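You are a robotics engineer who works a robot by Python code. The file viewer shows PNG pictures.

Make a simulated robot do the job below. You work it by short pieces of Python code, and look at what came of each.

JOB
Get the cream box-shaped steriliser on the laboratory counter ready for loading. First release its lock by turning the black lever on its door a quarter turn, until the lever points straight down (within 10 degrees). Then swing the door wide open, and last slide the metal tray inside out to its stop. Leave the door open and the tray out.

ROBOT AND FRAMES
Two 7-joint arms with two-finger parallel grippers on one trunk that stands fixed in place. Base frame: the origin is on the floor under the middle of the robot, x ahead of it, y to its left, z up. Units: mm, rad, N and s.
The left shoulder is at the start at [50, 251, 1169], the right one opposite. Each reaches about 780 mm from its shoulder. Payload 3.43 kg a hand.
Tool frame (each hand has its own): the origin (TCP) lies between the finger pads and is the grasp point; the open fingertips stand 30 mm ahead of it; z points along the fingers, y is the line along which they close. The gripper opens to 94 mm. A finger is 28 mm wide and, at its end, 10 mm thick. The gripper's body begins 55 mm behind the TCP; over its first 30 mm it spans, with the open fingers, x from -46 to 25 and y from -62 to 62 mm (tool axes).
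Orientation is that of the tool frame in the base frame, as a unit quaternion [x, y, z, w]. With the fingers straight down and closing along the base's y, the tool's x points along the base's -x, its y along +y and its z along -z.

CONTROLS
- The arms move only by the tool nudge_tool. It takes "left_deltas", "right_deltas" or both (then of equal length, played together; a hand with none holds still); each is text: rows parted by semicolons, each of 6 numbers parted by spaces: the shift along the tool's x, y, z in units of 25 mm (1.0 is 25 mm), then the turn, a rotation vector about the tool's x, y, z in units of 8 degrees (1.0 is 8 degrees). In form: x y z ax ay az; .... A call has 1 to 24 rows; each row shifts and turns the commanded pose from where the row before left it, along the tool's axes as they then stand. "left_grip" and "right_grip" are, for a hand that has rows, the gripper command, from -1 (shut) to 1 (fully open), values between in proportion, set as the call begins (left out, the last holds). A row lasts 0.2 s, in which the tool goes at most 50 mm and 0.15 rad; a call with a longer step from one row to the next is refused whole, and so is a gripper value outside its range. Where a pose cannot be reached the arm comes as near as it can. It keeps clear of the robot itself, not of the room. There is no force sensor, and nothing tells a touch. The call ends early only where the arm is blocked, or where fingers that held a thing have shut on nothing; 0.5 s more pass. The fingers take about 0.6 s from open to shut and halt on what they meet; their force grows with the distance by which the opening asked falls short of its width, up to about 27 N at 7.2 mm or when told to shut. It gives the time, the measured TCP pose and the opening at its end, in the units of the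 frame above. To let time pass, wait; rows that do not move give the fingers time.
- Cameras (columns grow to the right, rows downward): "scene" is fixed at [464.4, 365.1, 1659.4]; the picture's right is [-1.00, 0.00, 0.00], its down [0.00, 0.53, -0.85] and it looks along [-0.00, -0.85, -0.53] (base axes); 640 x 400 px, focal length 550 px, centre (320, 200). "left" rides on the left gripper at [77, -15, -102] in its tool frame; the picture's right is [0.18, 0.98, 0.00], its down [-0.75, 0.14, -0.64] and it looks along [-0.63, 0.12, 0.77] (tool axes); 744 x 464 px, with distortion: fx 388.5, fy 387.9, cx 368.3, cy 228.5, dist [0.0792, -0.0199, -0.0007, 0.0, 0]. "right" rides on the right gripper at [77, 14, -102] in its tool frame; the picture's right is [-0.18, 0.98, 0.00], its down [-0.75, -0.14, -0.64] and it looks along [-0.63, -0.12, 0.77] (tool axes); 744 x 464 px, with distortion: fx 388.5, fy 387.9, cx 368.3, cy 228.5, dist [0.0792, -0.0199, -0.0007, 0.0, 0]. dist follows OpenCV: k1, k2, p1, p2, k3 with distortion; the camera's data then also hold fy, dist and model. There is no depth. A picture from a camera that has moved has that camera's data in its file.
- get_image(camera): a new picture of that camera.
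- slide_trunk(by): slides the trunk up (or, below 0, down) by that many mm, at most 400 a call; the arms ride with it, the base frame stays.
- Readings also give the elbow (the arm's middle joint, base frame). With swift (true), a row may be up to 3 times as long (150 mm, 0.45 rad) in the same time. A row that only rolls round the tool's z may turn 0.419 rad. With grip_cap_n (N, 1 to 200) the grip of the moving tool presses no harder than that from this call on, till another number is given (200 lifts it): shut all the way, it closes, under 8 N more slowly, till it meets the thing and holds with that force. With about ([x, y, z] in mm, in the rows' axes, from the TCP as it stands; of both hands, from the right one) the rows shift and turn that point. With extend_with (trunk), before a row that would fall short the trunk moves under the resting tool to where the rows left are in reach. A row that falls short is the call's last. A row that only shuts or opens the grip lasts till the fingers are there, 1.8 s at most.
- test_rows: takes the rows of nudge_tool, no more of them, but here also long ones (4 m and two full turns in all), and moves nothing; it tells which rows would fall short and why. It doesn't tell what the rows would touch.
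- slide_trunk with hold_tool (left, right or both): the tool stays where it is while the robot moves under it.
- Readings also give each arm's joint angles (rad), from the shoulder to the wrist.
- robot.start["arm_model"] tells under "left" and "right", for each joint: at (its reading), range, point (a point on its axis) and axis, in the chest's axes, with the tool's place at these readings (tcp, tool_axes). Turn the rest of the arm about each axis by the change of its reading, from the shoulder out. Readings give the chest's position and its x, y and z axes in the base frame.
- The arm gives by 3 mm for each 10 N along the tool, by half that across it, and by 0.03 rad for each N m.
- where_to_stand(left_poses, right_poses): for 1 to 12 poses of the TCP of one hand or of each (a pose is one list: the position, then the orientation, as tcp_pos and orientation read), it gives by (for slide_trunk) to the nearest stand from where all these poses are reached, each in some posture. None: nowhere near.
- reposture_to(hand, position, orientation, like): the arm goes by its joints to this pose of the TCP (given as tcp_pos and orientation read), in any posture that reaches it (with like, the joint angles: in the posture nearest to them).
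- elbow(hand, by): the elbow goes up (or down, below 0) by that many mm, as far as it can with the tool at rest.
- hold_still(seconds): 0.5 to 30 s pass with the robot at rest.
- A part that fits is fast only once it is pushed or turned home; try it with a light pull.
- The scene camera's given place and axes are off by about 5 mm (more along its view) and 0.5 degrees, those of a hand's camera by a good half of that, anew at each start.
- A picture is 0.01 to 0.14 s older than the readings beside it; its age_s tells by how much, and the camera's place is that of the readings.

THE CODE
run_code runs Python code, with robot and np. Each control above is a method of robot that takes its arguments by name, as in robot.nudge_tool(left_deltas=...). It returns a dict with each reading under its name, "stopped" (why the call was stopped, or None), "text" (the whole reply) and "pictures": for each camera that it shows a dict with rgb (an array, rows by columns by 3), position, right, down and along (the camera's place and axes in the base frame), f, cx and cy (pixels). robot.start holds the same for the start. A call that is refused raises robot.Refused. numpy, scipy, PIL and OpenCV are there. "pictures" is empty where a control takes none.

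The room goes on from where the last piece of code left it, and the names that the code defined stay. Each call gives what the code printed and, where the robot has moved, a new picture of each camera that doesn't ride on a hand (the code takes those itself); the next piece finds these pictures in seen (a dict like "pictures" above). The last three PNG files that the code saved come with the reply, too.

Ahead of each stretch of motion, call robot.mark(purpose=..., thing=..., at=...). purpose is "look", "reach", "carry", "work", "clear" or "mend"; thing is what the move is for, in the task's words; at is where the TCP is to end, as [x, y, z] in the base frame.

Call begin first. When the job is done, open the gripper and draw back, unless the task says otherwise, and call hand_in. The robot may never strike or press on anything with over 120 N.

Request:
begin()

```text
The code runs in /workdir/runs/start0.
time_s: 0.0
left_tcp_pos: [340.9, -19.7, 1245.1]
left_orientation: [-0.001, 1.0, -0.001, 0.001]
left_width: 93.9
left_joint angles: [2.133, 0.052, -1.335, 1.375, -1.04, 1.901, -1.658]
left_elbow: [298.0, 247.4, 1331.8]
right_tcp_pos: [243.5, -321.8, 1312.4]
right_orientation: [0.0, 1.0, 0.001, 0.0]
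right_width: 93.9
right_joint angles: [0.122, 2.241, 0.702, 1.819, -0.606, 2.011, -2.443]
right_elbow: [38.4, -477.0, 1363.5]
trunk travel left (down, up): [-385.0, 47.0]
chest position: [1.1, -0.0, 1169.5]
chest axes: [[1.0, 0.0, 0.0], [0.0, 1.0, 0.0], [0.0, 0.0, 1.0]]
at 0 s; pictures: scene
```

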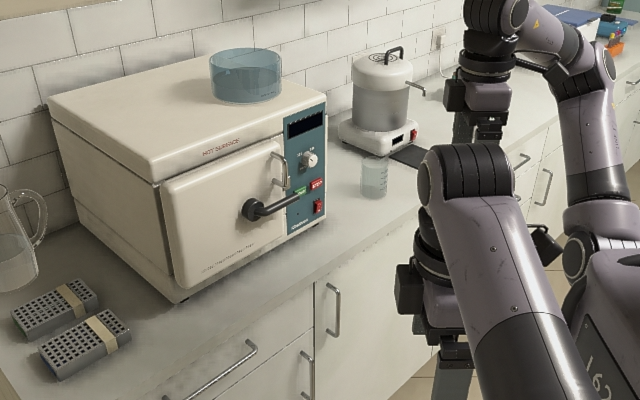

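```python
import cv2, json
from PIL import Image
print(robot.start.keys())
print(robot.start['text'])
print(robot.start['arm_model'])
def save(p,name,scale=1):
    im=Image.fromarray(np.asarray(p['rgb']).astype(np.uint8))
    if scale!=1: im=im.resize((int(im.width*scale),int(im.height*scale)),Image.LANCZOS)
    im.save(name)
P0={}
for c in ['scene','left','right']:
    r=robot.get_image(camera=c)
    P0[c]=r['pictures'][c]
    print(c,{k:v for k,v in P0[c].items() if k!='rgb'})
    save(P0[c],f'{c}0.png',2)
```

```text
dict_keys(['stopped', 'text', 'time_s', 'left_tcp_pos', 'left_orientation', 'left_width', 'left_joint angles', 'left_elbow', 'right_tcp_pos', 'right_orientation', 'right_width', 'right_joint angles', 'right_elbow', 'trunk travel left (down, up)', 'chest position', 'chest axes', 'pictures', 'arm_model'])
time_s: 0.0
left_tcp_pos: [340.9, -19.7, 1245.1]
left_orientation: [-0.001, 1.0, -0.001, 0.001]
left_width: 93.9
left_joint angles: [2.133, 0.052, -1.335, 1.375, -1.04, 1.901, -1.658]
left_elbow: [298.0, 247.4, 1331.8]
right_tcp_pos: [243.5, -321.8, 1312.4]
right_orientation: [0.0, 1.0, 0.001, 0.0]
right_width: 93.9
right_joint angles: [0.122, 2.241, 0.702, 1.819, -0.606, 2.011, -2.443]
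right_elbow: [38.4, -477.0, 1363.5]
trunk travel left (down, up): [-385.0, 47.0]
chest position: [1.1, -0.0, 1169.5]
chest axes: [[1.0, 0.0, 0.0], [0.0, 1.0, 0.0], [0.0, 0.0, 1.0]]
{'left': {'at': [2.13279, 0.05323, -1.33535, 1.37532, -1.04022, 1.89997, -1.65824], 'range': [[-1.15192, 2.96706], [-0.40143, 2.56563], [-2.56563, 2.56563], [0.03491, 2.51327], [-2.86234, 2.86234], [-2.00713, 2.00713], [-3.00197, 3.00197]], 'point': [[50.0, 186.7, 0.0], [50.0, 251.1, 0.0], [125.4, 255.9, 47.5], [299.9, 247.5, 162.9], [324.6, 165.5, 202.3], [341.2, -19.0, 265.7], [341.2, -19.1, 210.7]], 'axis': [[0.0, -1.0, 0.0], [-0.5329, 0.0, 0.8462], [-0.845, -0.0531, -0.5321], [0.5287, -0.233, -0.8162], [-0.085, 0.9422, -0.324], [0.996, 0.0897, -0.0004], [0.0003, 0.0009, 1.0]], 'slides': [False, False, False, False, False, False, False], 'tcp': [341.2, -19.2, 75.7], 'tool_axes': [[-1.0, -0.0024, 0.0003], [-0.0024, 1.0, -0.0009], [-0.0003, -0.0009, -1.0]]}, 'right': {'at': [0.12165, 2.24153, 0.70197, 1.81846, -0.60598, 2.00992, -2.44381], 'range': [[-1.15192, 2.96706], [-0.40143, 2.56563], [-2.56563, 2.56563], [0.03491, 2.51327], [-2.86234, 2.86234], [-2.00713, 2.00713], [-3.00197, 3.00197]], 'point': [[50.0, -186.7, 0.0], [50.0, -251.1, 0.0], [43.3, -321.1, 55.1], [41.5, -476.2, 195.5], [107.4, -435.9, 249.6], [243.2, -322.1, 332.9], [243.2, -322.1, 277.9]], 'axis': [[0.0, -1.0, 0.0], [-0.9926, 0.0, -0.1214], [-0.0755, -0.7833, 0.617], [-0.7136, 0.4746, 0.5153], [0.6938, 0.5811, 0.4254], [-0.6421, 0.7666, -0.0002], [0.0003, 0.0, -1.0]], 'slides': [False, False, False, False, False, False, False], 'tcp': [243.3, -322.1, 142.9], 'tool_axes': [[-1.0, 0.0005, -0.0003], [0.0005, 1.0, 0.0], [0.0003, 0.0, -1.0]]}}
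scene {'position': array([ 464.4,  365.1, 1659.4]), 'right': array([-1.    ,  0.0049,  0.    ]), 'down': array([ 0.0026,  0.5258, -0.8506]), 'along': array([-0.0042, -0.8506, -0.5258]), 'f': 549.5, 'cx': 320.0, 'cy': 200.0, 'age_s': 0.103}
left {'position': array([ 262.7,  -34.1, 1346.7]), 'right': array([-1.864e-01,  9.825e-01, -3.000e-04]), 'down': array([0.7537, 0.1432, 0.6414]), 'along': array([ 0.6303,  0.1193, -0.7671]), 'f': 388.5, 'cx': 368.3, 'cy': 228.5, 'fy': 387.9, 'dist': array([ 0.0792, -0.0199, -0.0007,  0.    ,  0.    ]), 'model': 'radial', 'age_s': 0.037}
right {'position': array([ 165.9, -308.7, 1413.6]), 'right': array([ 0.1844,  0.9828, -0.0013]), 'down': array([ 0.7529, -0.1403,  0.643 ]), 'along': array([ 0.6317, -0.1195, -0.7659]), 'f': 388.5, 'cx': 368.3, 'cy': 228.5, 'fy': 387.9, 'dist': array([ 0.0792, -0.0199, -0.0007,  0.    ,  0.    ]), 'model': 'radial', 'age_s': 0.022}
at 0 s; pictures: scene0.png, left0.png, right0.png
```

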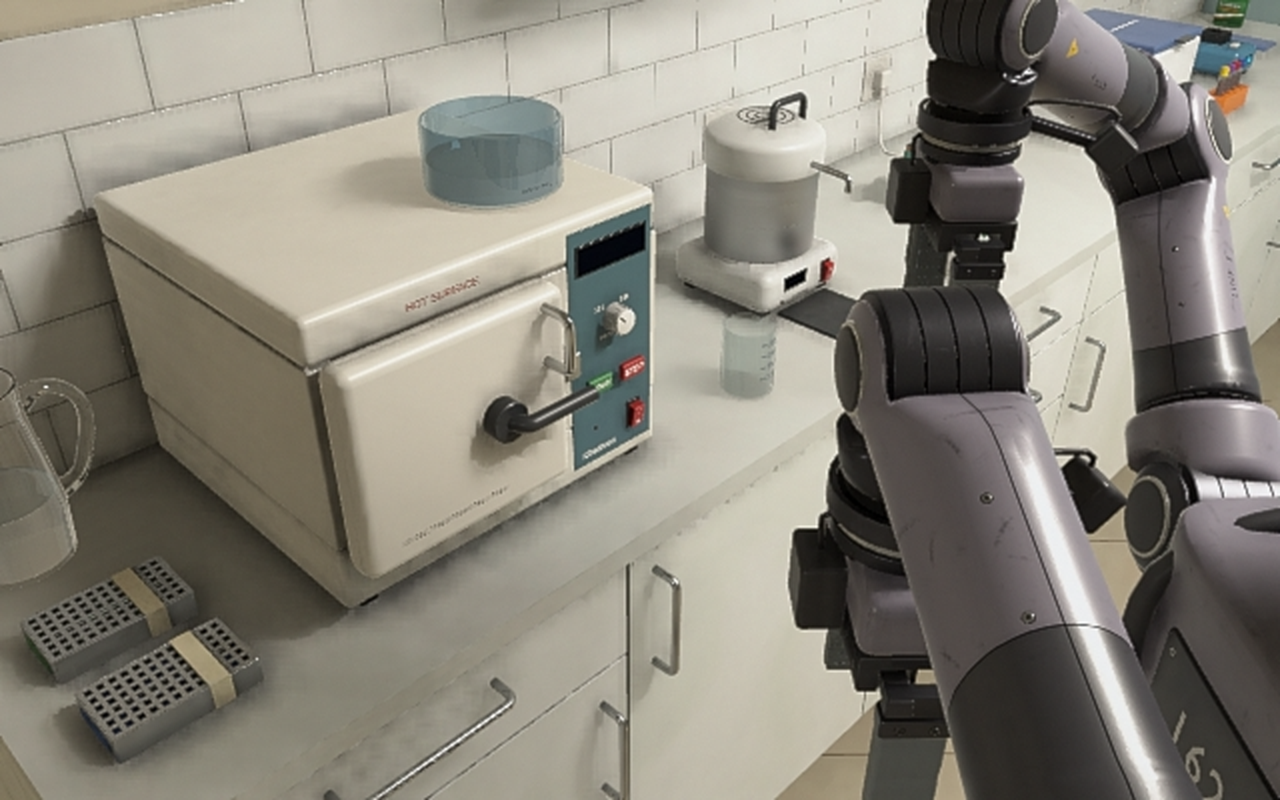

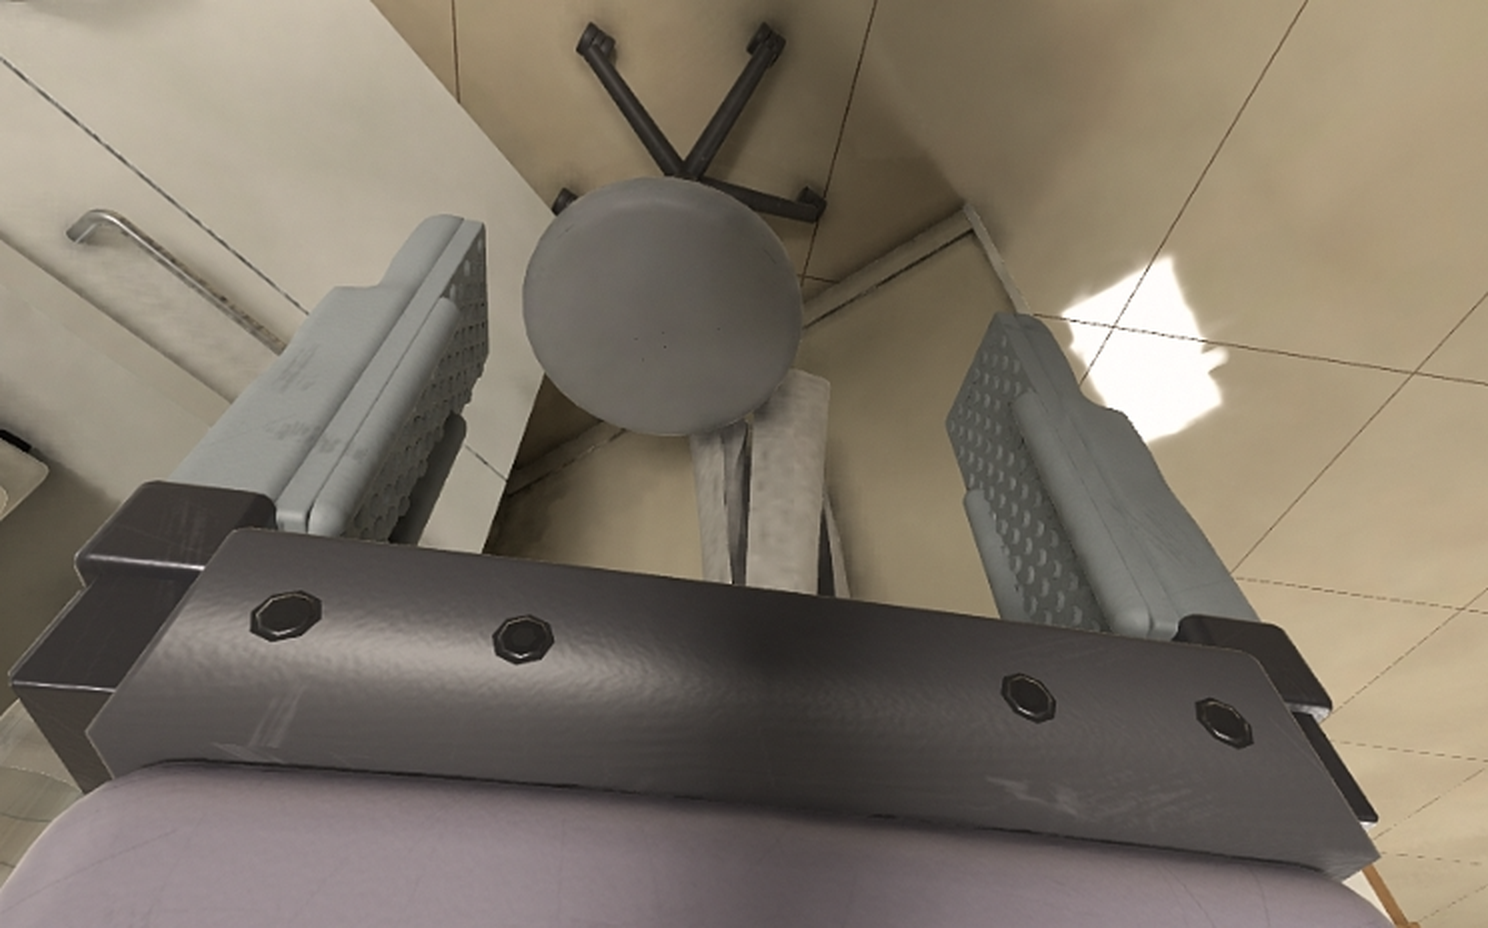

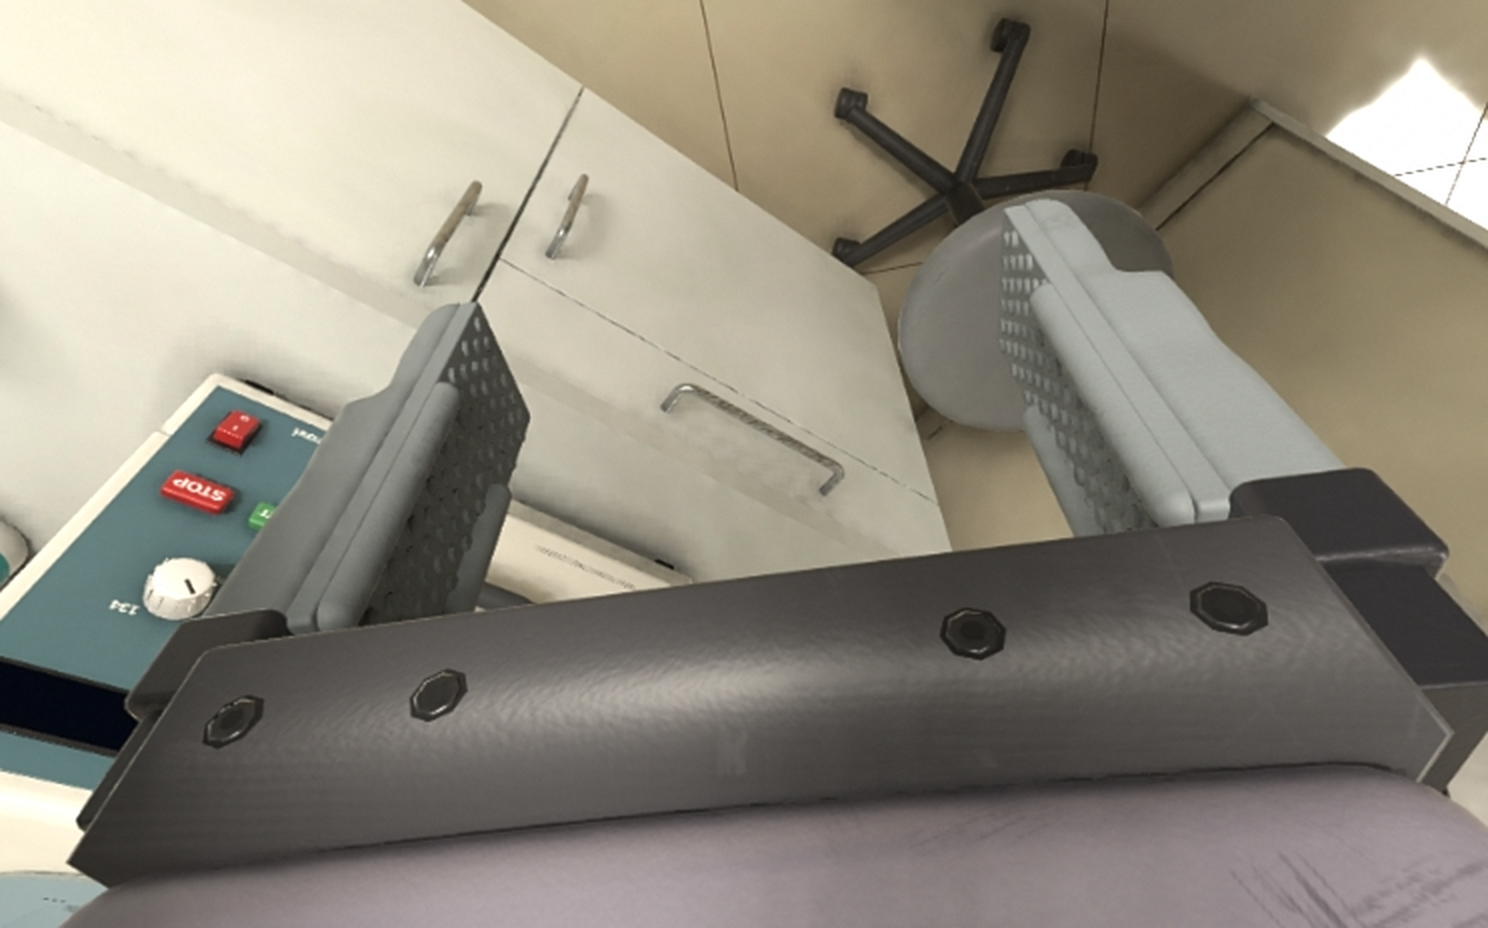

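```python
from PIL import ImageDraw
def crop(p,box,name,scale=6,grid=10):
    im=Image.fromarray(np.asarray(p['rgb']).astype(np.uint8)).crop(box)
    im=im.resize((im.width*scale,im.height*scale),Image.BICUBIC)
    d=ImageDraw.Draw(im)
    if grid:
        for x in range((box[0]//grid+1)*grid,box[2],grid):
            X=(x-box[0]+0.5)*scale
            d.line([(X,0),(X,8)],fill=(255,0,0)); 
            if x%(2*grid)==0: d.text((X+2,8),str(x),fill=(255,0,0))
        for y in range((box[1]//grid+1)*grid,box[3],grid):
            Y=(y-box[1]+0.5)*scale
            d.line([(0,Y),(8,Y)],fill=(255,0,0)); 
            if y%(2*grid)==0: d.text((10,Y-4),str(y),fill=(255,0,0))
    im.save(name)
# average several frames for noise
def avg(c,n=6):
    ps=[robot.get_image(camera=c)['pictures'][c] for i in range(n)]
    p=dict(ps[0]); p['rgb']=np.mean([np.asarray(q['rgb'],float) for q in ps],0)
    return p
S0=avg('scene'); R0=avg('right'); L0=avg('left')
crop(S0,(140,80,350,320),'a.png',5)
crop(S0,(225,125,335,245),'b.png',10)
crop(R0,(0,160,260,464),'c.png',4)
```

```text
at 0 s; pictures: a.png, b.png, c.png
```

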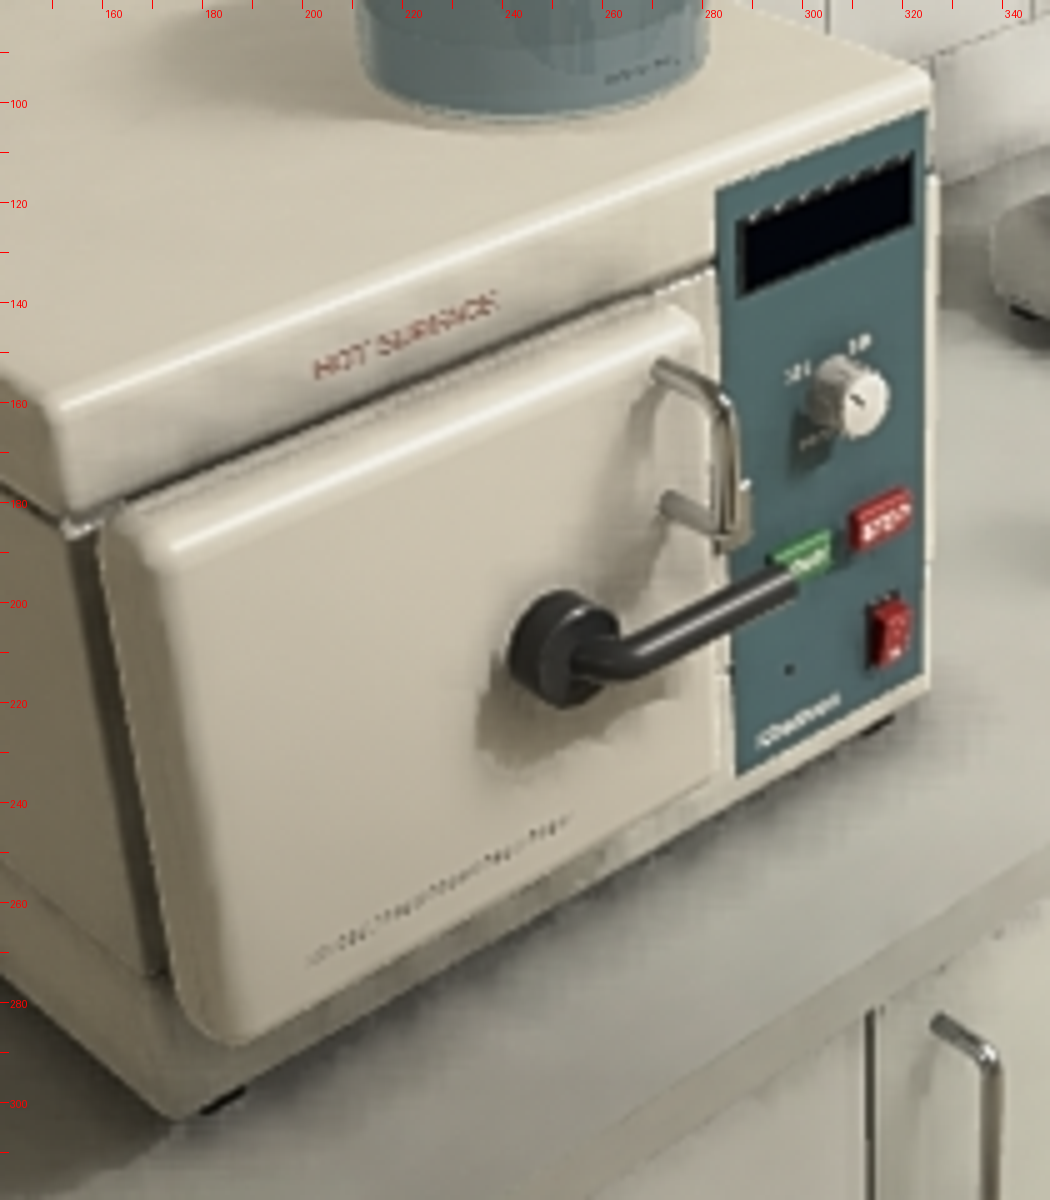

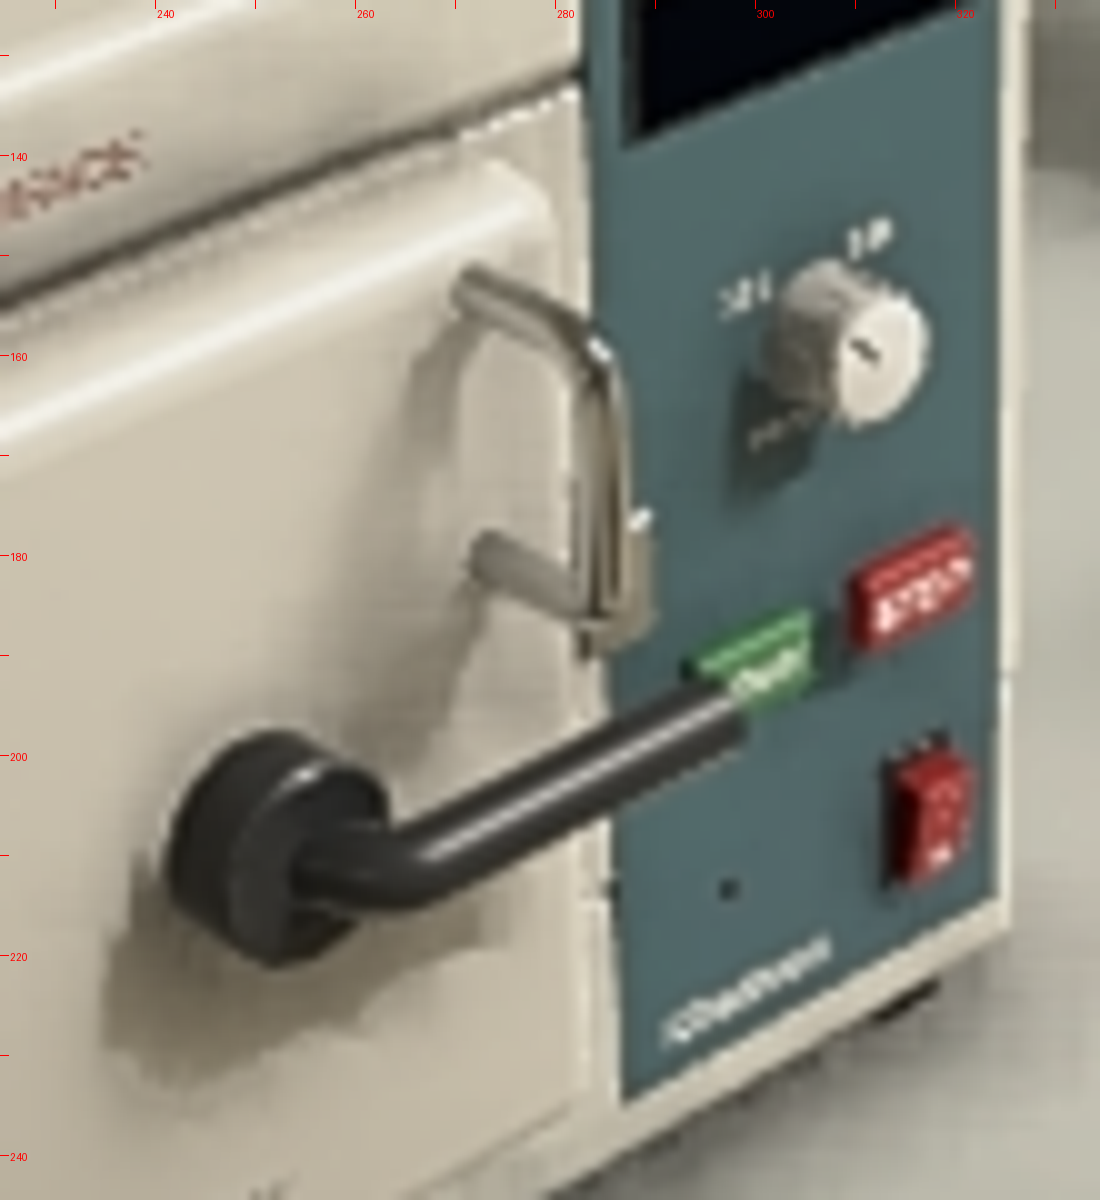

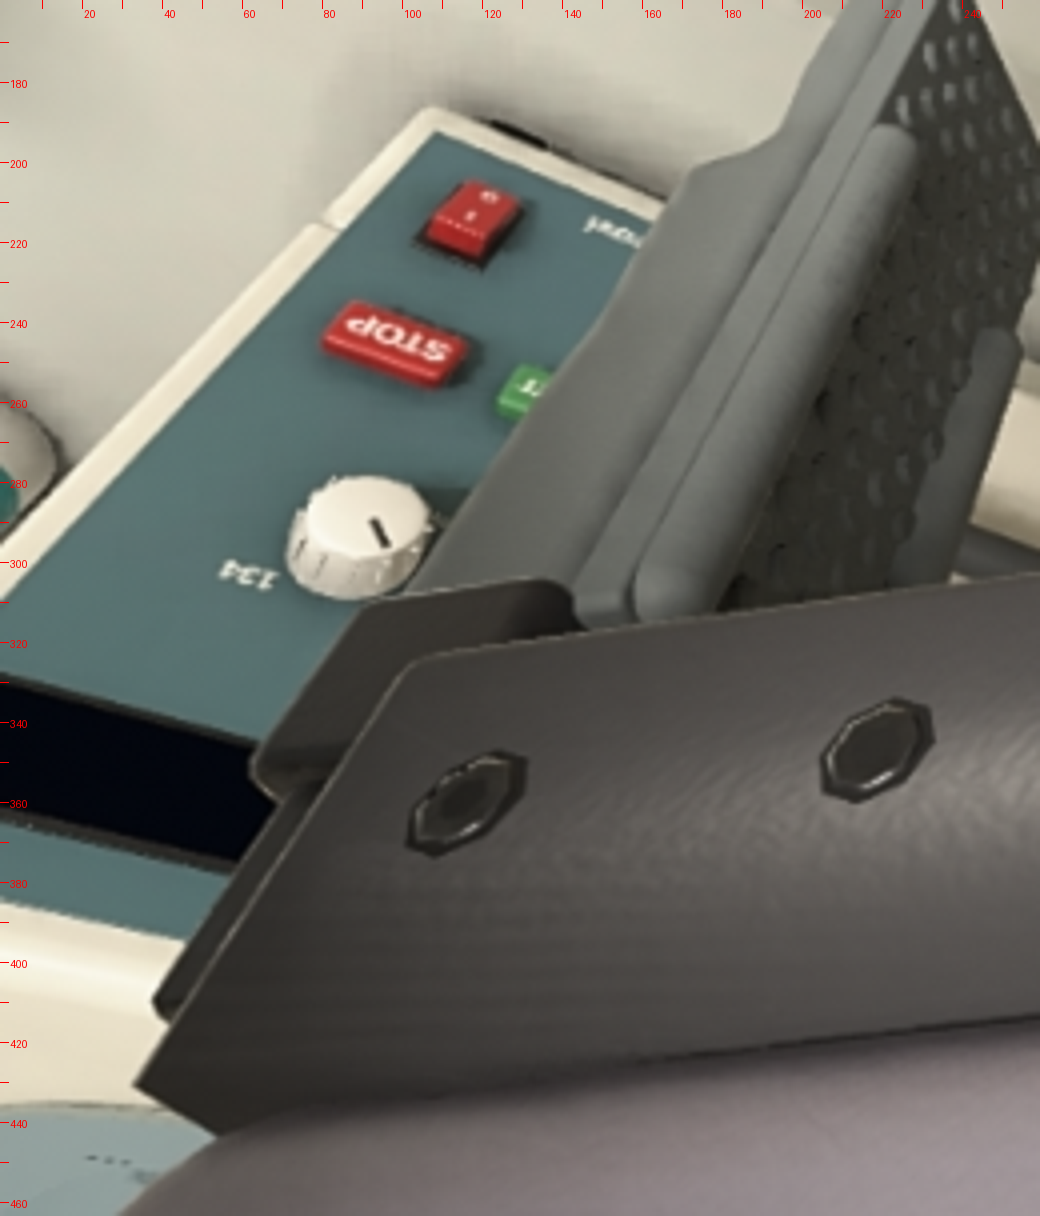

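```python
from scipy.spatial.transform import Rotation as Rot
np.set_printoptions(precision=3,suppress=True,linewidth=150)
def ray(p,u,v):
    if 'dist' in p:
        K=np.array([[p['f'],0,p['cx']],[0,p['fy'],p['cy']],[0,0,1]])
        x,y=cv2.undistortPointsIter(np.array([[[u,v]]],float),K,np.array(p['dist'],float),None,None,(3,100,1e-10))[0,0]
    else:
        x=(u-p['cx'])/p['f']; y=(v-p['cy'])/p['f']
    d=np.array(p['along'])+x*np.array(p['right'])+y*np.array(p['down'])
    return np.array(p['position'],float),d/np.linalg.norm(d)
def proj(p,X):
    X=np.atleast_2d(np.array(X,float))-np.array(p['position'])
    c=np.stack([X@p['right'],X@p['down'],X@p['along']],1)
    if 'dist' in p:
        K=np.array([[p['f'],0,p['cx']],[0,p['fy'],p['cy']],[0,0,1]])
        return cv2.projectPoints(c,np.zeros(3),np.zeros(3),K,np.array(p['dist'],float))[0][:,0]
    return np.stack([p['cx']+p['f']*c[:,0]/c[:,2],p['cy']+p['f']*c[:,1]/c[:,2]],1)
def tri(*obs):
    A=np.zeros((3,3));b=np.zeros(3);rs=[]
    for p,u,v in obs:
        o,d=ray(p,u,v);M=np.eye(3)-np.outer(d,d);A+=M;b+=M@o;rs.append((o,M))
    X=np.linalg.solve(A,b)
    return X,[round(float(np.linalg.norm(M@(X-o))),1) for o,M in rs]
def hit(p,u,v,n,c):
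    o,d=ray(p,u,v);n=np.array(n,float);t=(c-n@o)/(n@d);return o+t*d
pairs={'panel br':((324,214),(108.5,192)),
'stop':((316.8,184.3),(98.5,244)),
'knob':((312.8,160),(91.5,289)),
'switch O':((318.7,209.5),(121.5,208.3)),
'foot':((315,224.5),(129,192.5)),
'cab handle top':((326.5,284),(210.5,141.5)),
'drawer h r':((247.5,342),(333,204)),
'drawer h l':((165,397.5),(412,245.5)),
'foot l':((184,299.5),(331,281)),
}
for k,(a,b) in pairs.items():
    print(k,*tri((S0,*a),(R0,*b)))
```

```text
panel br [ 445.112 -774.517  906.978] [7.0, 7.0]
stop [ 464.001 -744.391 1010.63 ] [5.7, 5.7]
knob [ 472.974 -714.696 1089.372] [6.2, 6.2]
switch O [ 458.395 -745.58   938.633] [7.2, 7.2]
foot [ 467.262 -769.208  878.787] [7.5, 7.5]
cab handle top [ 439.268 -642.162  795.153] [6.8, 6.8]
drawer h r [ 611.18  -466.673  787.608] [4.5, 4.5]
drawer h l [ 752.054 -324.076  788.986] [5.0, 5.0]
foot l [ 739.796 -497.204  877.158] [6.6, 6.6]
at 0 s; pictures: none, as the robot has not moved
```

```python
# direction of horizontal edges from the scene picture alone
def hdir(p,a,b):
    A=hit(p,*a,[0,0,1],900);B=hit(p,*b,[0,0,1],900);d=B-A;return np.degrees(np.arctan2(d[1],d[0]))
print('seam',hdir(S0,(282,131.5),(166,178.5)))
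print('top edge',hdir(S0,(322,97),(153,160.5)))
print('bottom',hdir(S0,(325,217.5),(177,303)))
print('left top',hdir(S0,(148,158),(48,99)))
print('left seam',hdir(S0,(150,183.5),(52,118.5)))
print('left bottom',hdir(S0,(173,303),(80,221.5)))
print('counter',hdir(S0,(418,205),(130,399)))
print('R bottom',hdir(R0,(108.5,192),(162,215.5)))
print('R drawer gap',hdir(R0,(250,130),(466,249)))
print('R counter',hdir(R0,(0,45),(420,277)))
crop(S0,(30,30,350,320),'a.png',4)
crop(R0,(220,170,480,320),'c.png',5)
crop(S0,(320,20,520,260),'b.png',5)
```

```text
seam 45.378541384456256
top edge 45.35097764807829
bottom 45.744407791794174
left top -43.95954323651776
left seam -44.787636933071866
left bottom -45.01122521176148
counter 46.37501624650816
R bottom 43.837896407955725
R drawer gap 45.552519836102725
R counter 42.27508959187075
at 0 s; pictures: a.png, c.png, b.png
```

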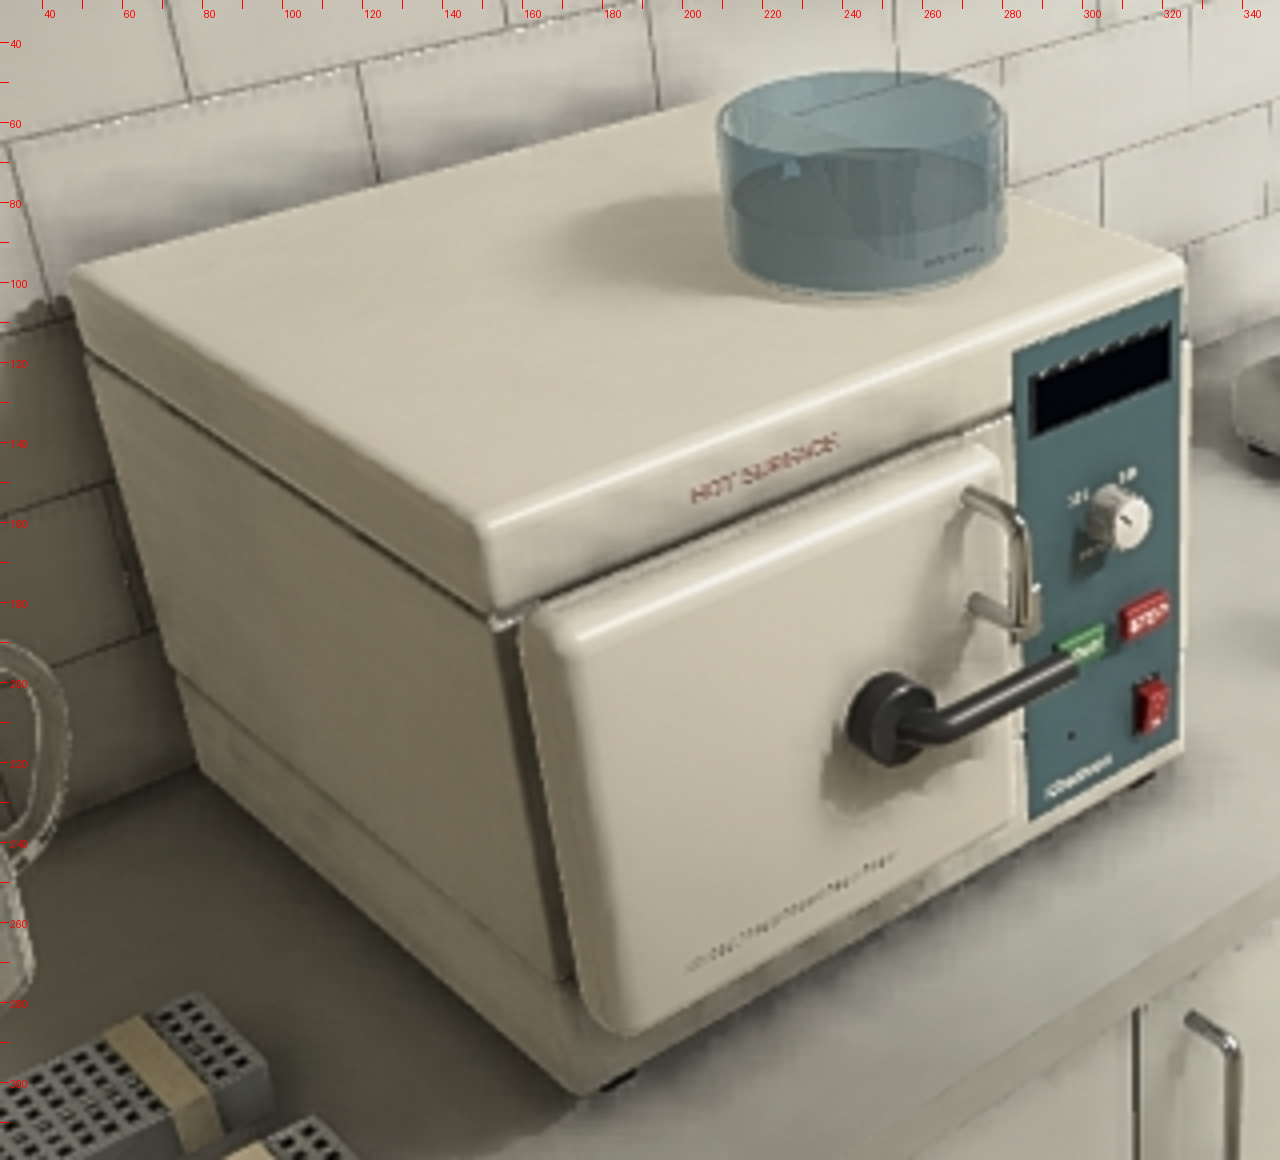

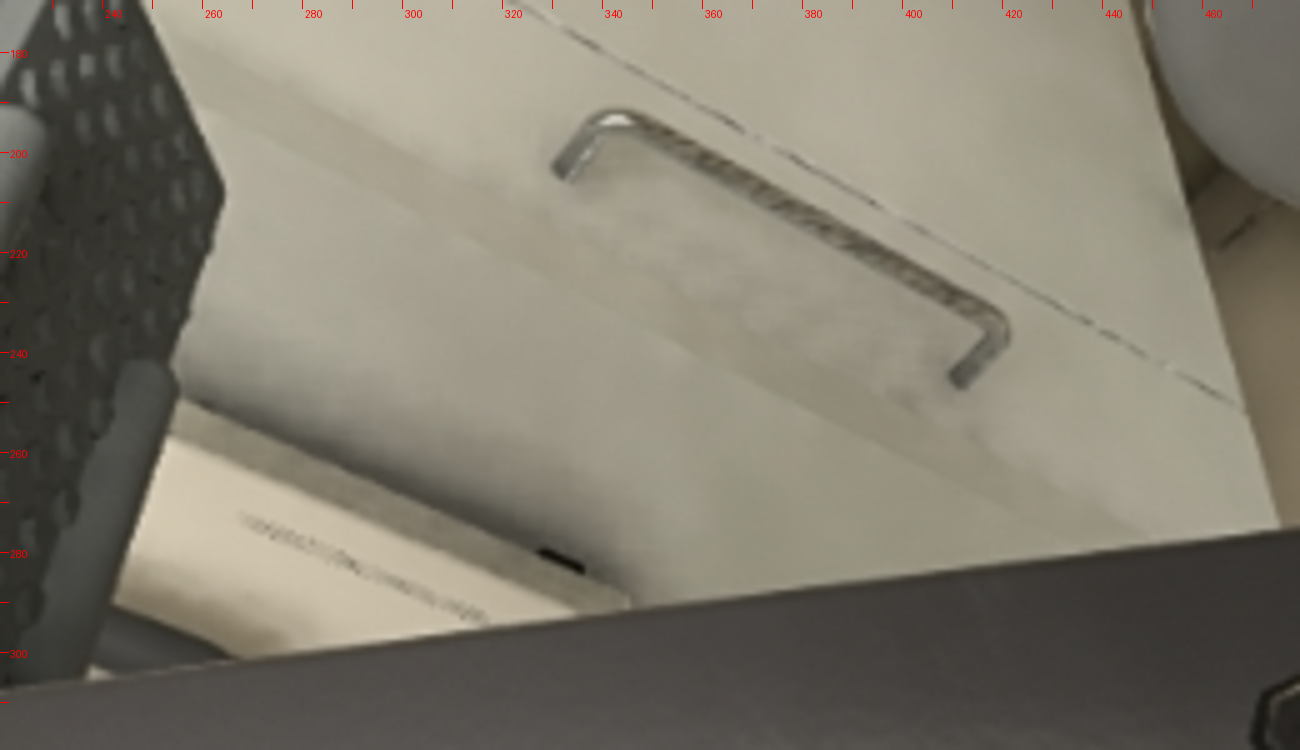

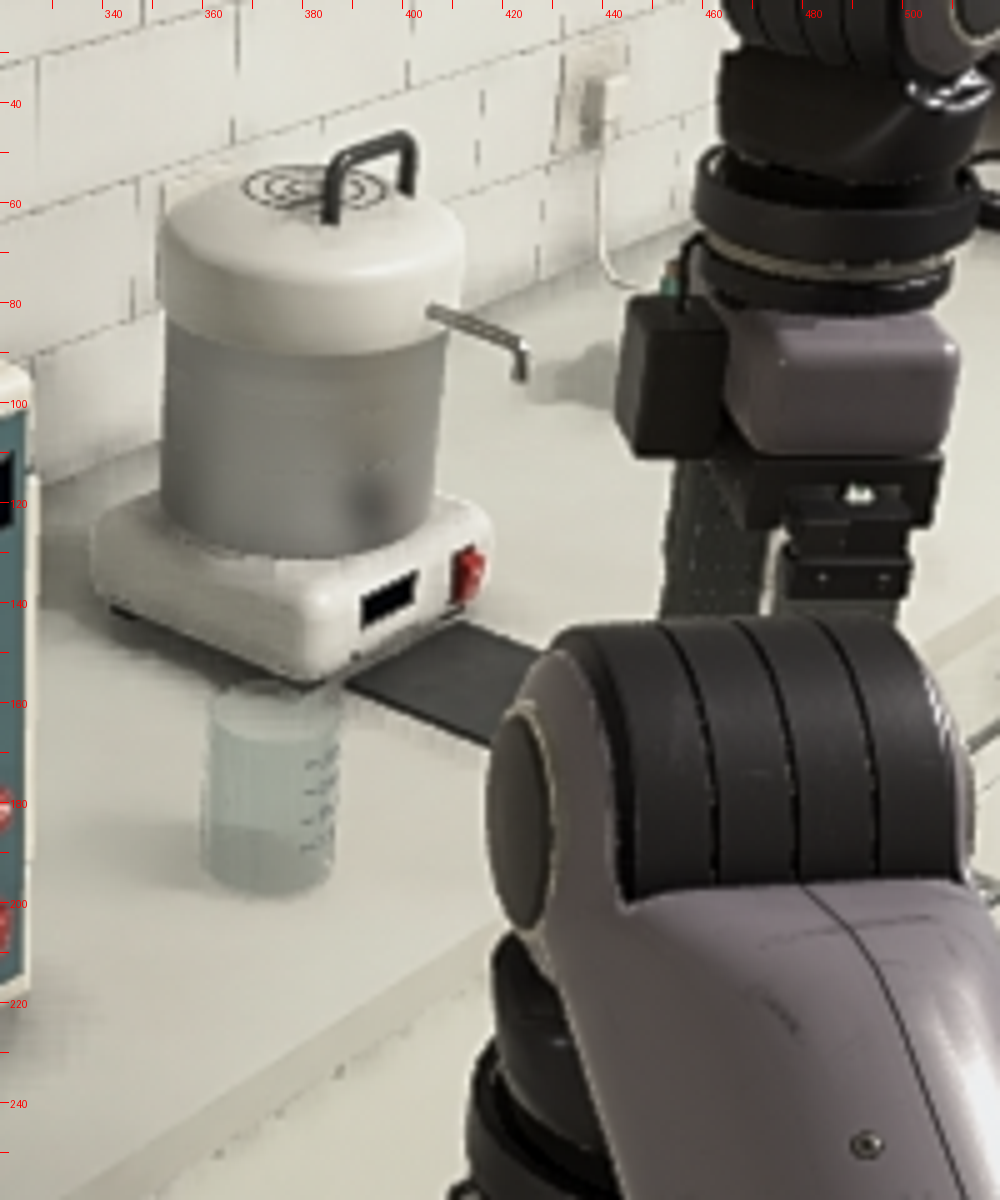

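```python
th=np.radians(45.2)
Lv=np.array([np.cos(th),np.sin(th),0]); Av=np.array([np.sin(th),-np.cos(th),0]); Zv=np.array([0,0,1.])
M=np.stack([Av,Lv,Zv],1)  # local (a,l,z)->base
loc=lambda X: np.asarray(X,float)@M
bas=lambda x: np.asarray(x,float)@M.T
pairs['text r']=((253.5,243.5),(267,273)); pairs['text l']=((201,272),(317,293.5))
for k,(a,b) in pairs.items():
    X,e=tri((S0,*a),(R0,*b)); o,d=ray(S0,*a); Xs=o+d*((X-o)@d); print(k,loc(X),e,loc(Xs))
for a in (860,):
  for k,uv in {'panel tl':(282.5,117),'panel tr':(324,101.5),'panel bl':(286.7,235),'panel br':(324,214),'body bl':(174,303),'body tl':(150,160),'seam l':(152,184),'keeper':(283,190)}.items():
    print(k,loc(hit(S0,*uv,Av,a)))
for a in (820,828):
  for k,uv in {'h top':(271,153),'h bot':(273,180),'hub base':(249.5,207.5),'door tl':(173,192),'door tr':(279,146),'door bl':(187,288),'door br':(282,234)}.items():
    print(k,loc(hit(S0,*uv,Av,a)))
for a in (770,780,790,800):
  print(a,[ (k,loc(hit(S0,*uv,Av,a)).round()) for k,uv in {'lever tip':(298,195.5),'lever bend':(264,212.5),'hub face':(255,211),'bar top':(285,160),'bar bot':(286,187)}.items()], loc(hit(R0,243,297.5,Av,a)))
print('counter edge',loc(hit(S0,418,202,Zv,876)),loc(hit(S0,335,257,Zv,876)),loc(hit(R0,420,273,Zv,876)))
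for k,uv in {'beaker':(373,193),'rack1 a':(131,338),'rack1 b':(60,381),'rack2 a':(99,305),'rack2 b':(28,342),'jug':(10,278)}.items(): print(k,loc(hit(S0,*uv,Zv,876)))
```

```text
panel br [ 861.59  -235.933  906.978] [7.0, 7.0] [ 866.556 -235.675  911.972]
stop [ 853.765 -201.248 1010.63 ] [5.7, 5.7] [ 857.295 -201.411 1015.131]
knob [ 839.208 -173.854 1089.372] [6.2, 6.2] [ 842.535 -174.314 1094.528]
switch O [ 850.625 -206.041  938.633] [7.2, 7.2] [ 855.574 -205.864  943.856]
foot [ 873.565 -216.558  878.787] [7.5, 7.5] [ 878.91  -216.212  883.988]
cab handle top [ 764.181 -146.136  795.153] [6.8, 6.8] [ 769.767 -145.202  798.886]
drawer h r [762.509  99.521 787.608] [4.5, 4.5] [766.112 100.03  790.199]
drawer h l [761.99  299.968 788.986] [5.0, 5.0] [765.968 300.486 791.996]
foot l [875.285 168.484 877.158] [6.6, 6.6] [879.893 168.703 881.827]
text r [817.602  22.404 975.748] [5.3, 5.3] [821.183  22.462 979.645]
text l [854.854 132.092 941.399] [6.0, 6.0] [858.901 132.166 945.814]
panel tl [ 860.    -105.41  1212.743]
panel tr [ 860.    -227.277 1211.971]
panel bl [ 860.   -104.32  917.86]
panel br [ 860.    -228.89   918.141]
body bl [860.    201.677 906.271]
body tl [ 860.     197.104 1226.342]
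seam l [ 860.     201.483 1181.061]
keeper [ 860.     -98.64  1041.987]
h top [ 820.     -36.622 1169.506]
h bot [ 820.     -38.163 1107.792]
hub base [ 820.      26.234 1070.906]
door tl [ 820.     185.857 1174.979]
door tr [ 820.     -58.123 1177.259]
door bl [820.    189.456 962.117]
door br [820.    -55.747 965.022]
h top [ 828.     -43.287 1164.264]
h bot [ 828.     -44.844 1101.89 ]
hub base [ 828.      20.242 1064.61 ]
door tl [ 828.     181.573 1169.796]
door tr [ 828.     -65.017 1172.101]
door bl [828.    185.211 954.657]
door br [828.    -62.616 957.593]
770 [('lever tip', array([ 770.,  -60., 1083.])), ('lever bend', array([ 770.,   30., 1084.])), ('hub face', array([ 770.,   52., 1097.])), ('bar top', array([ 770.,  -29., 1175.])), ('bar bot', array([ 770.,  -28., 1116.]))] [ 770.     -11.287 1069.236]
780 [('lever tip', array([ 780.,  -69., 1075.])), ('lever bend', array([ 780.,   22., 1075.])), ('hub face', array([ 780.,   44., 1089.])), ('bar top', array([ 780.,  -37., 1168.])), ('bar bot', array([ 780.,  -37., 1108.]))] [ 780.      -9.197 1061.316]
790 [('lever tip', array([ 790.,  -78., 1066.])), ('lever bend', array([ 790.,   14., 1067.])), ('hub face', array([ 790.,   36., 1081.])), ('bar top', array([ 790.,  -46., 1161.])), ('bar bot', array([ 790.,  -46., 1100.]))] [ 790.      -7.108 1053.395]
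800 [('lever tip', array([ 800.,  -88., 1058.])), ('lever bend', array([ 800.,    6., 1059.])), ('hub face', array([ 800.,   29., 1073.])), ('bar top', array([ 800.,  -55., 1155.])), ('bar bot', array([ 800.,  -55., 1093.]))] [ 800.      -5.018 1045.474]
counter edge [ 765.281 -495.279  876.   ] [ 759.522 -162.319  876.   ] [746.976 301.181 876.   ]
beaker [ 882.044 -446.531  876.   ]
rack1 a [865.861 298.964 876.   ]
rack1 b [861.829 439.268 876.   ]
rack2 a [997.209 298.486 876.   ]
rack2 b [996.876 442.306 876.   ]
jug [1218.881  395.162  876.   ]
at 0 s; pictures: none, as the robot has not moved
```

```python
from scipy.spatial.transform import Slerp
from scipy.optimize import least_squares
AM=robot.start['arm_model']
def fk(q,hand='right',chest=np.array([1.1,0,1169.5])):
    m=AM[hand];R=np.eye(3);t=np.zeros(3);pts=[]
    for i in range(7):
        p=np.array(m['point'][i]);ax=np.array(m['axis'][i]);ax/=np.linalg.norm(ax)
        pts.append(R@p+t+chest)
        Ri=Rot.from_rotvec(ax*(q[i]-m['at'][i])).as_matrix()
        t=t+R@(p-Ri@p);R=R@Ri
    return R@np.array(m['tcp'])+t+chest, R@np.array(m['tool_axes']).T, np.array(pts)
state=dict(robot.start)
def pose(hand='right'):
    return np.array(state[hand+'_tcp_pos'],float),Rot.from_quat(state[hand+'_orientation'])
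def rows(poses,start=None,hand='right'):
    p,R=start or pose(hand);out=[];mx=[0,0]
    for P,Q in poses:
        d=R.inv().apply(P-p);w=(R.inv()*Q).as_rotvec()
        mx=[max(mx[0],np.linalg.norm(d)),max(mx[1],np.linalg.norm(w))]
        out.append(' '.join('%.4f'%v for v in [*(d/25),*(np.degrees(w)/8)]));p,R=P,Q
    rows.mx=mx
    return '; '.join(out)
def ori(xl,zl):
    z=bas(zl);z/=np.linalg.norm(z);x=bas(xl);x=x-z*(x@z);x/=np.linalg.norm(x)
    return Rot.from_matrix(np.stack([x,np.cross(z,x),z],1))
def prof(n,ramp=2):
    v=np.ones(n)
    for i in range(min(ramp,n//2)):
        v[i]=v[-1-i]=(i+1)/(ramp+1)
    return np.cumsum(v)/v.sum()
def line(p0,R0_,p1,R1,n,ramp=2,via=None):
    s=Slerp([0,1],Rot.concatenate([R0_,R1]));out=[]
    for t in prof(n,ramp):
        t=min(t,1.)
        P=p0+(p1-p0)*t if via is None else (1-t)**2*p0+2*t*(1-t)*via+t*t*p1
        out.append((P,s(t)))
    return out
def show(r=None):
    global state
    if r is not None:
        state.update({k:v for k,v in r.items() if k!='pictures'}); print(r['text'])
    p,R=pose();print('local tcp',loc(p),'axes x,y,z',loc(R.as_matrix().T).round(3).tolist())
Rlev=ori([0,1,0],[1,0,0]); Rup=ori([0,0,1],[1,0,0])
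p0,Q0=pose();print(loc(p0),np.degrees((Q0.inv()*Rlev).magnitude()))
pre=bas([670,-45,1064])
path1=line(p0,Q0,pre,Rlev,21,via=bas([540,-50,1100]))
rs=rows(path1);print(rows.mx)
r=robot.test_rows(right_deltas=rs);print(r)
```

```text
[ 399.532  -56.761 1312.4  ] 148.43225054996685
[np.float64(25.554350453714235), np.float64(0.13634902569695212)]
{'stopped': None, 'text': 'right hand would fall short: row 13, 17, 18, 19, 20, 21 (row 13: joint 4 at its end (1 is at the shoulder); short by 17.0 mm and 0.14 rad; another posture of the arm reaches the last pose; with extend_with the robot looks for a place from which the rows are in reach)', 'right hand would fall short': 'row 13, 17, 18, 19, 20, 21 (row 13: joint 4 at its end (1 is at the shoulder); short by 17.0 mm and 0.14 rad; another posture of the arm reaches the last pose; with extend_with the robot looks for a place from which the rows are in reach)', 'pictures': {}}
at 0 s; pictures: scene
```

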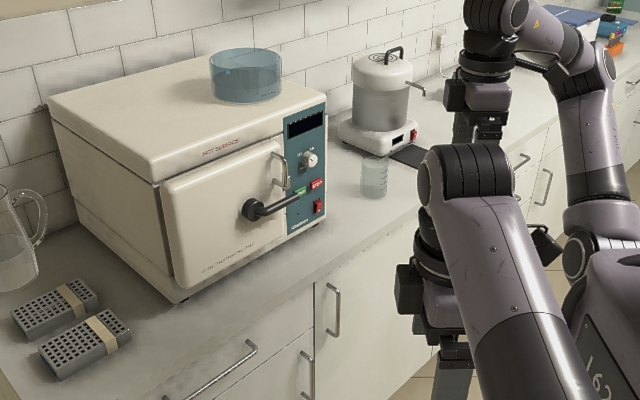

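```python
rng_=np.array(AM['right']['range'])
def ik(P,Q,q0,w=0.5,chest=np.array([1.1,0,1169.5]),hand='right'):
    Qm=Q.as_matrix()
    def f(q,w):
        p,R,_=fk(q,hand,chest)
        return np.r_[p-P,300*Rot.from_matrix(R@Qm.T).as_rotvec(),w*(q-q0)]
    q0=np.clip(np.array(q0,float),rng_[:,0]+1e-3,rng_[:,1]-1e-3)
    s=least_squares(f,q0,bounds=(rng_[:,0],rng_[:,1]),args=(w,),max_nfev=60)
    return s.x,np.linalg.norm(s.fun[:6])
q0=np.array(state['right_joint angles'])
_,_,pts=fk(q0);print(np.linalg.norm(np.diff(pts[[1,3,5]],axis=0),axis=1),np.linalg.norm(pts[5]-pts[1]))
for j4 in (0.05,2.51):
    q=q0.copy();q[3]=j4;_,_,pts=fk(q);print(j4,np.linalg.norm(pts[5]-pts[1]))
np.random.seed(0)
def sols(P,Q,n=25,**k):
    out=[]
    for i in range(n):
        q,e=ik(P,Q,np.random.uniform(rng_[:,0],rng_[:,1]),**k)
        if e<1: out.append(q)
    out.sort(key=lambda q:fk(q)[2][3][2])
    for q in out: print(q.round(2),'elbow',loc(fk(q,**k)[2][3]).round(),'margin',np.minimum(q-rng_[:,0],rng_[:,1]-q).min().round(2))
print('pre');sols(pre,Rlev)
print('grasp');sols(bas([770,-45,1064]),Rlev)
```

```text
[298.266 288.632] 391.2764339279977
0.05 586.3477781541626
2.51 220.10791600918571
pre
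[ 0.1   0.14  0.38  2.19 -0.51 -0.87  2.01] elbow [ 281. -143.  879.] margin 0.32
[ 0.18 -0.04  0.49  2.19 -0.44 -0.78  1.77] elbow [263. -91. 880.] margin 0.32
[ 0.28 -0.19  0.6   2.19  2.8   0.71 -1.63] elbow [249. -42. 891.] margin 0.06
[ 0.01  0.39  0.26  2.19  2.59  1.01 -0.84] elbow [ 312. -209.  896.] margin 0.27
[ 0.33 -0.26  0.66  2.19  2.86  0.68 -1.76] elbow [244. -19. 900.] margin 0.0
[ 0.    0.43  0.24  2.19 -0.55 -1.03  2.35] elbow [ 318. -219.  901.] margin 0.32
[ 0.36 -0.3   0.69  2.19 -0.25 -0.67  1.31] elbow [242.  -8. 905.] margin 0.1
[ 0.46 -0.4   0.8   2.19 -0.13 -0.64  1.08] elbow [237.  27. 925.] margin 0.0
[ 0.46 -0.4   0.8   2.19 -0.13 -0.64  1.08] elbow [237.  27. 925.] margin 0.0
[-0.04  0.61  0.16  2.19 -0.55 -1.13  2.53] elbow [ 342. -259.  927.] margin 0.32
[-0.06  0.7   0.12  2.19  2.6   1.18 -0.53] elbow [ 354. -275.  943.] margin 0.26
[ 0.21  1.39 -0.53  2.19 -0.34 -1.5  -3.  ] elbow [ 440. -327. 1110.] margin 0.0
[ 0.72  1.46 -1.08  2.19 -0.3  -1.53 -2.9 ] elbow [ 449. -322. 1138.] margin 0.1
[ 0.88  1.47 -1.25  2.19 -0.29 -1.53 -2.88] elbow [ 450. -321. 1143.] margin 0.12
[-1.12  1.72  0.67  2.19 -0.22 -1.57 -2.74] elbow [ 461. -308. 1181.] margin 0.04
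[ 2.11 -0.16  2.57  2.19  0.52 -1.25 -1.09] elbow [ 373.   69. 1306.] margin 0.0
[-0.73  2.51 -0.15  2.19  0.2  -1.58 -1.92] elbow [ 462. -147. 1333.] margin 0.06
grasp
[ 0.6  -0.11  0.8   1.81 -0.18 -0.57  1.24] elbow [327.  -3. 932.] margin 0.29
[ 0.2   0.67  0.14  1.81  2.67  0.92 -0.61] elbow [ 391. -229.  947.] margin 0.19
[ 0.69 -0.19  0.91  1.81 -0.08 -0.55  1.  ] elbow [325.  26. 950.] margin 0.21
[ 0.69 -0.19  0.92  1.81 -0.08 -0.55  0.99] elbow [325.  27. 951.] margin 0.21
[ 0.83 -0.28  1.08  1.81  0.07 -0.55  0.68] elbow [324.  60. 981.] margin 0.12
[ 0.18  0.91 -0.04  1.81  2.71  1.03 -0.34] elbow [ 416. -272.  993.] margin 0.15
[ 0.21  1.06 -0.19  1.81 -0.4  -1.09  2.96] elbow [ 430. -289. 1027.] margin 0.04
[ 0.23  1.09 -0.23  1.81 -0.39 -1.1   3.  ] elbow [ 434. -292. 1037.] margin 0.0
[ 1.1  -0.37  1.39  1.81 -2.86  0.6  -2.96] elbow [ 332.  101. 1043.] margin 0.0
[ 1.1  -0.37  1.39  1.81 -2.86  0.6  -2.96] elbow [ 332.  101. 1043.] margin 0.0
[ 1.1  -0.37  1.39  1.81 -2.86  0.6  -2.96] elbow [ 332.  101. 1043.] margin 0.0
[ 0.35  1.23 -0.46  1.81  2.8   1.16  0.01] elbow [ 447. -301. 1074.] margin 0.06
[ 0.59  1.33 -0.79  1.81 -0.29 -1.2  -3.  ] elbow [ 457. -302. 1106.] margin 0.0
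[ 0.72  1.35 -0.94  1.81  2.86  1.21  0.18] elbow [ 459. -302. 1116.] margin 0.0
[ 0.72  1.35 -0.94  1.81  2.86  1.21  0.18] elbow [ 459. -302. 1116.] margin 0.0
[ 1.21  1.39 -1.51  1.81 -0.24 -1.23 -2.85] elbow [ 466. -298. 1144.] margin 0.15
[ 1.86  1.34 -2.27  1.81 -0.17 -1.26 -2.7 ] elbow [ 474. -286. 1181.] margin 0.29
[-0.9   1.97  0.34  1.81 -0.08 -1.29 -2.48] elbow [ 481. -258. 1231.] margin 0.25
at 0 s; pictures: none, as the robot has not moved
```

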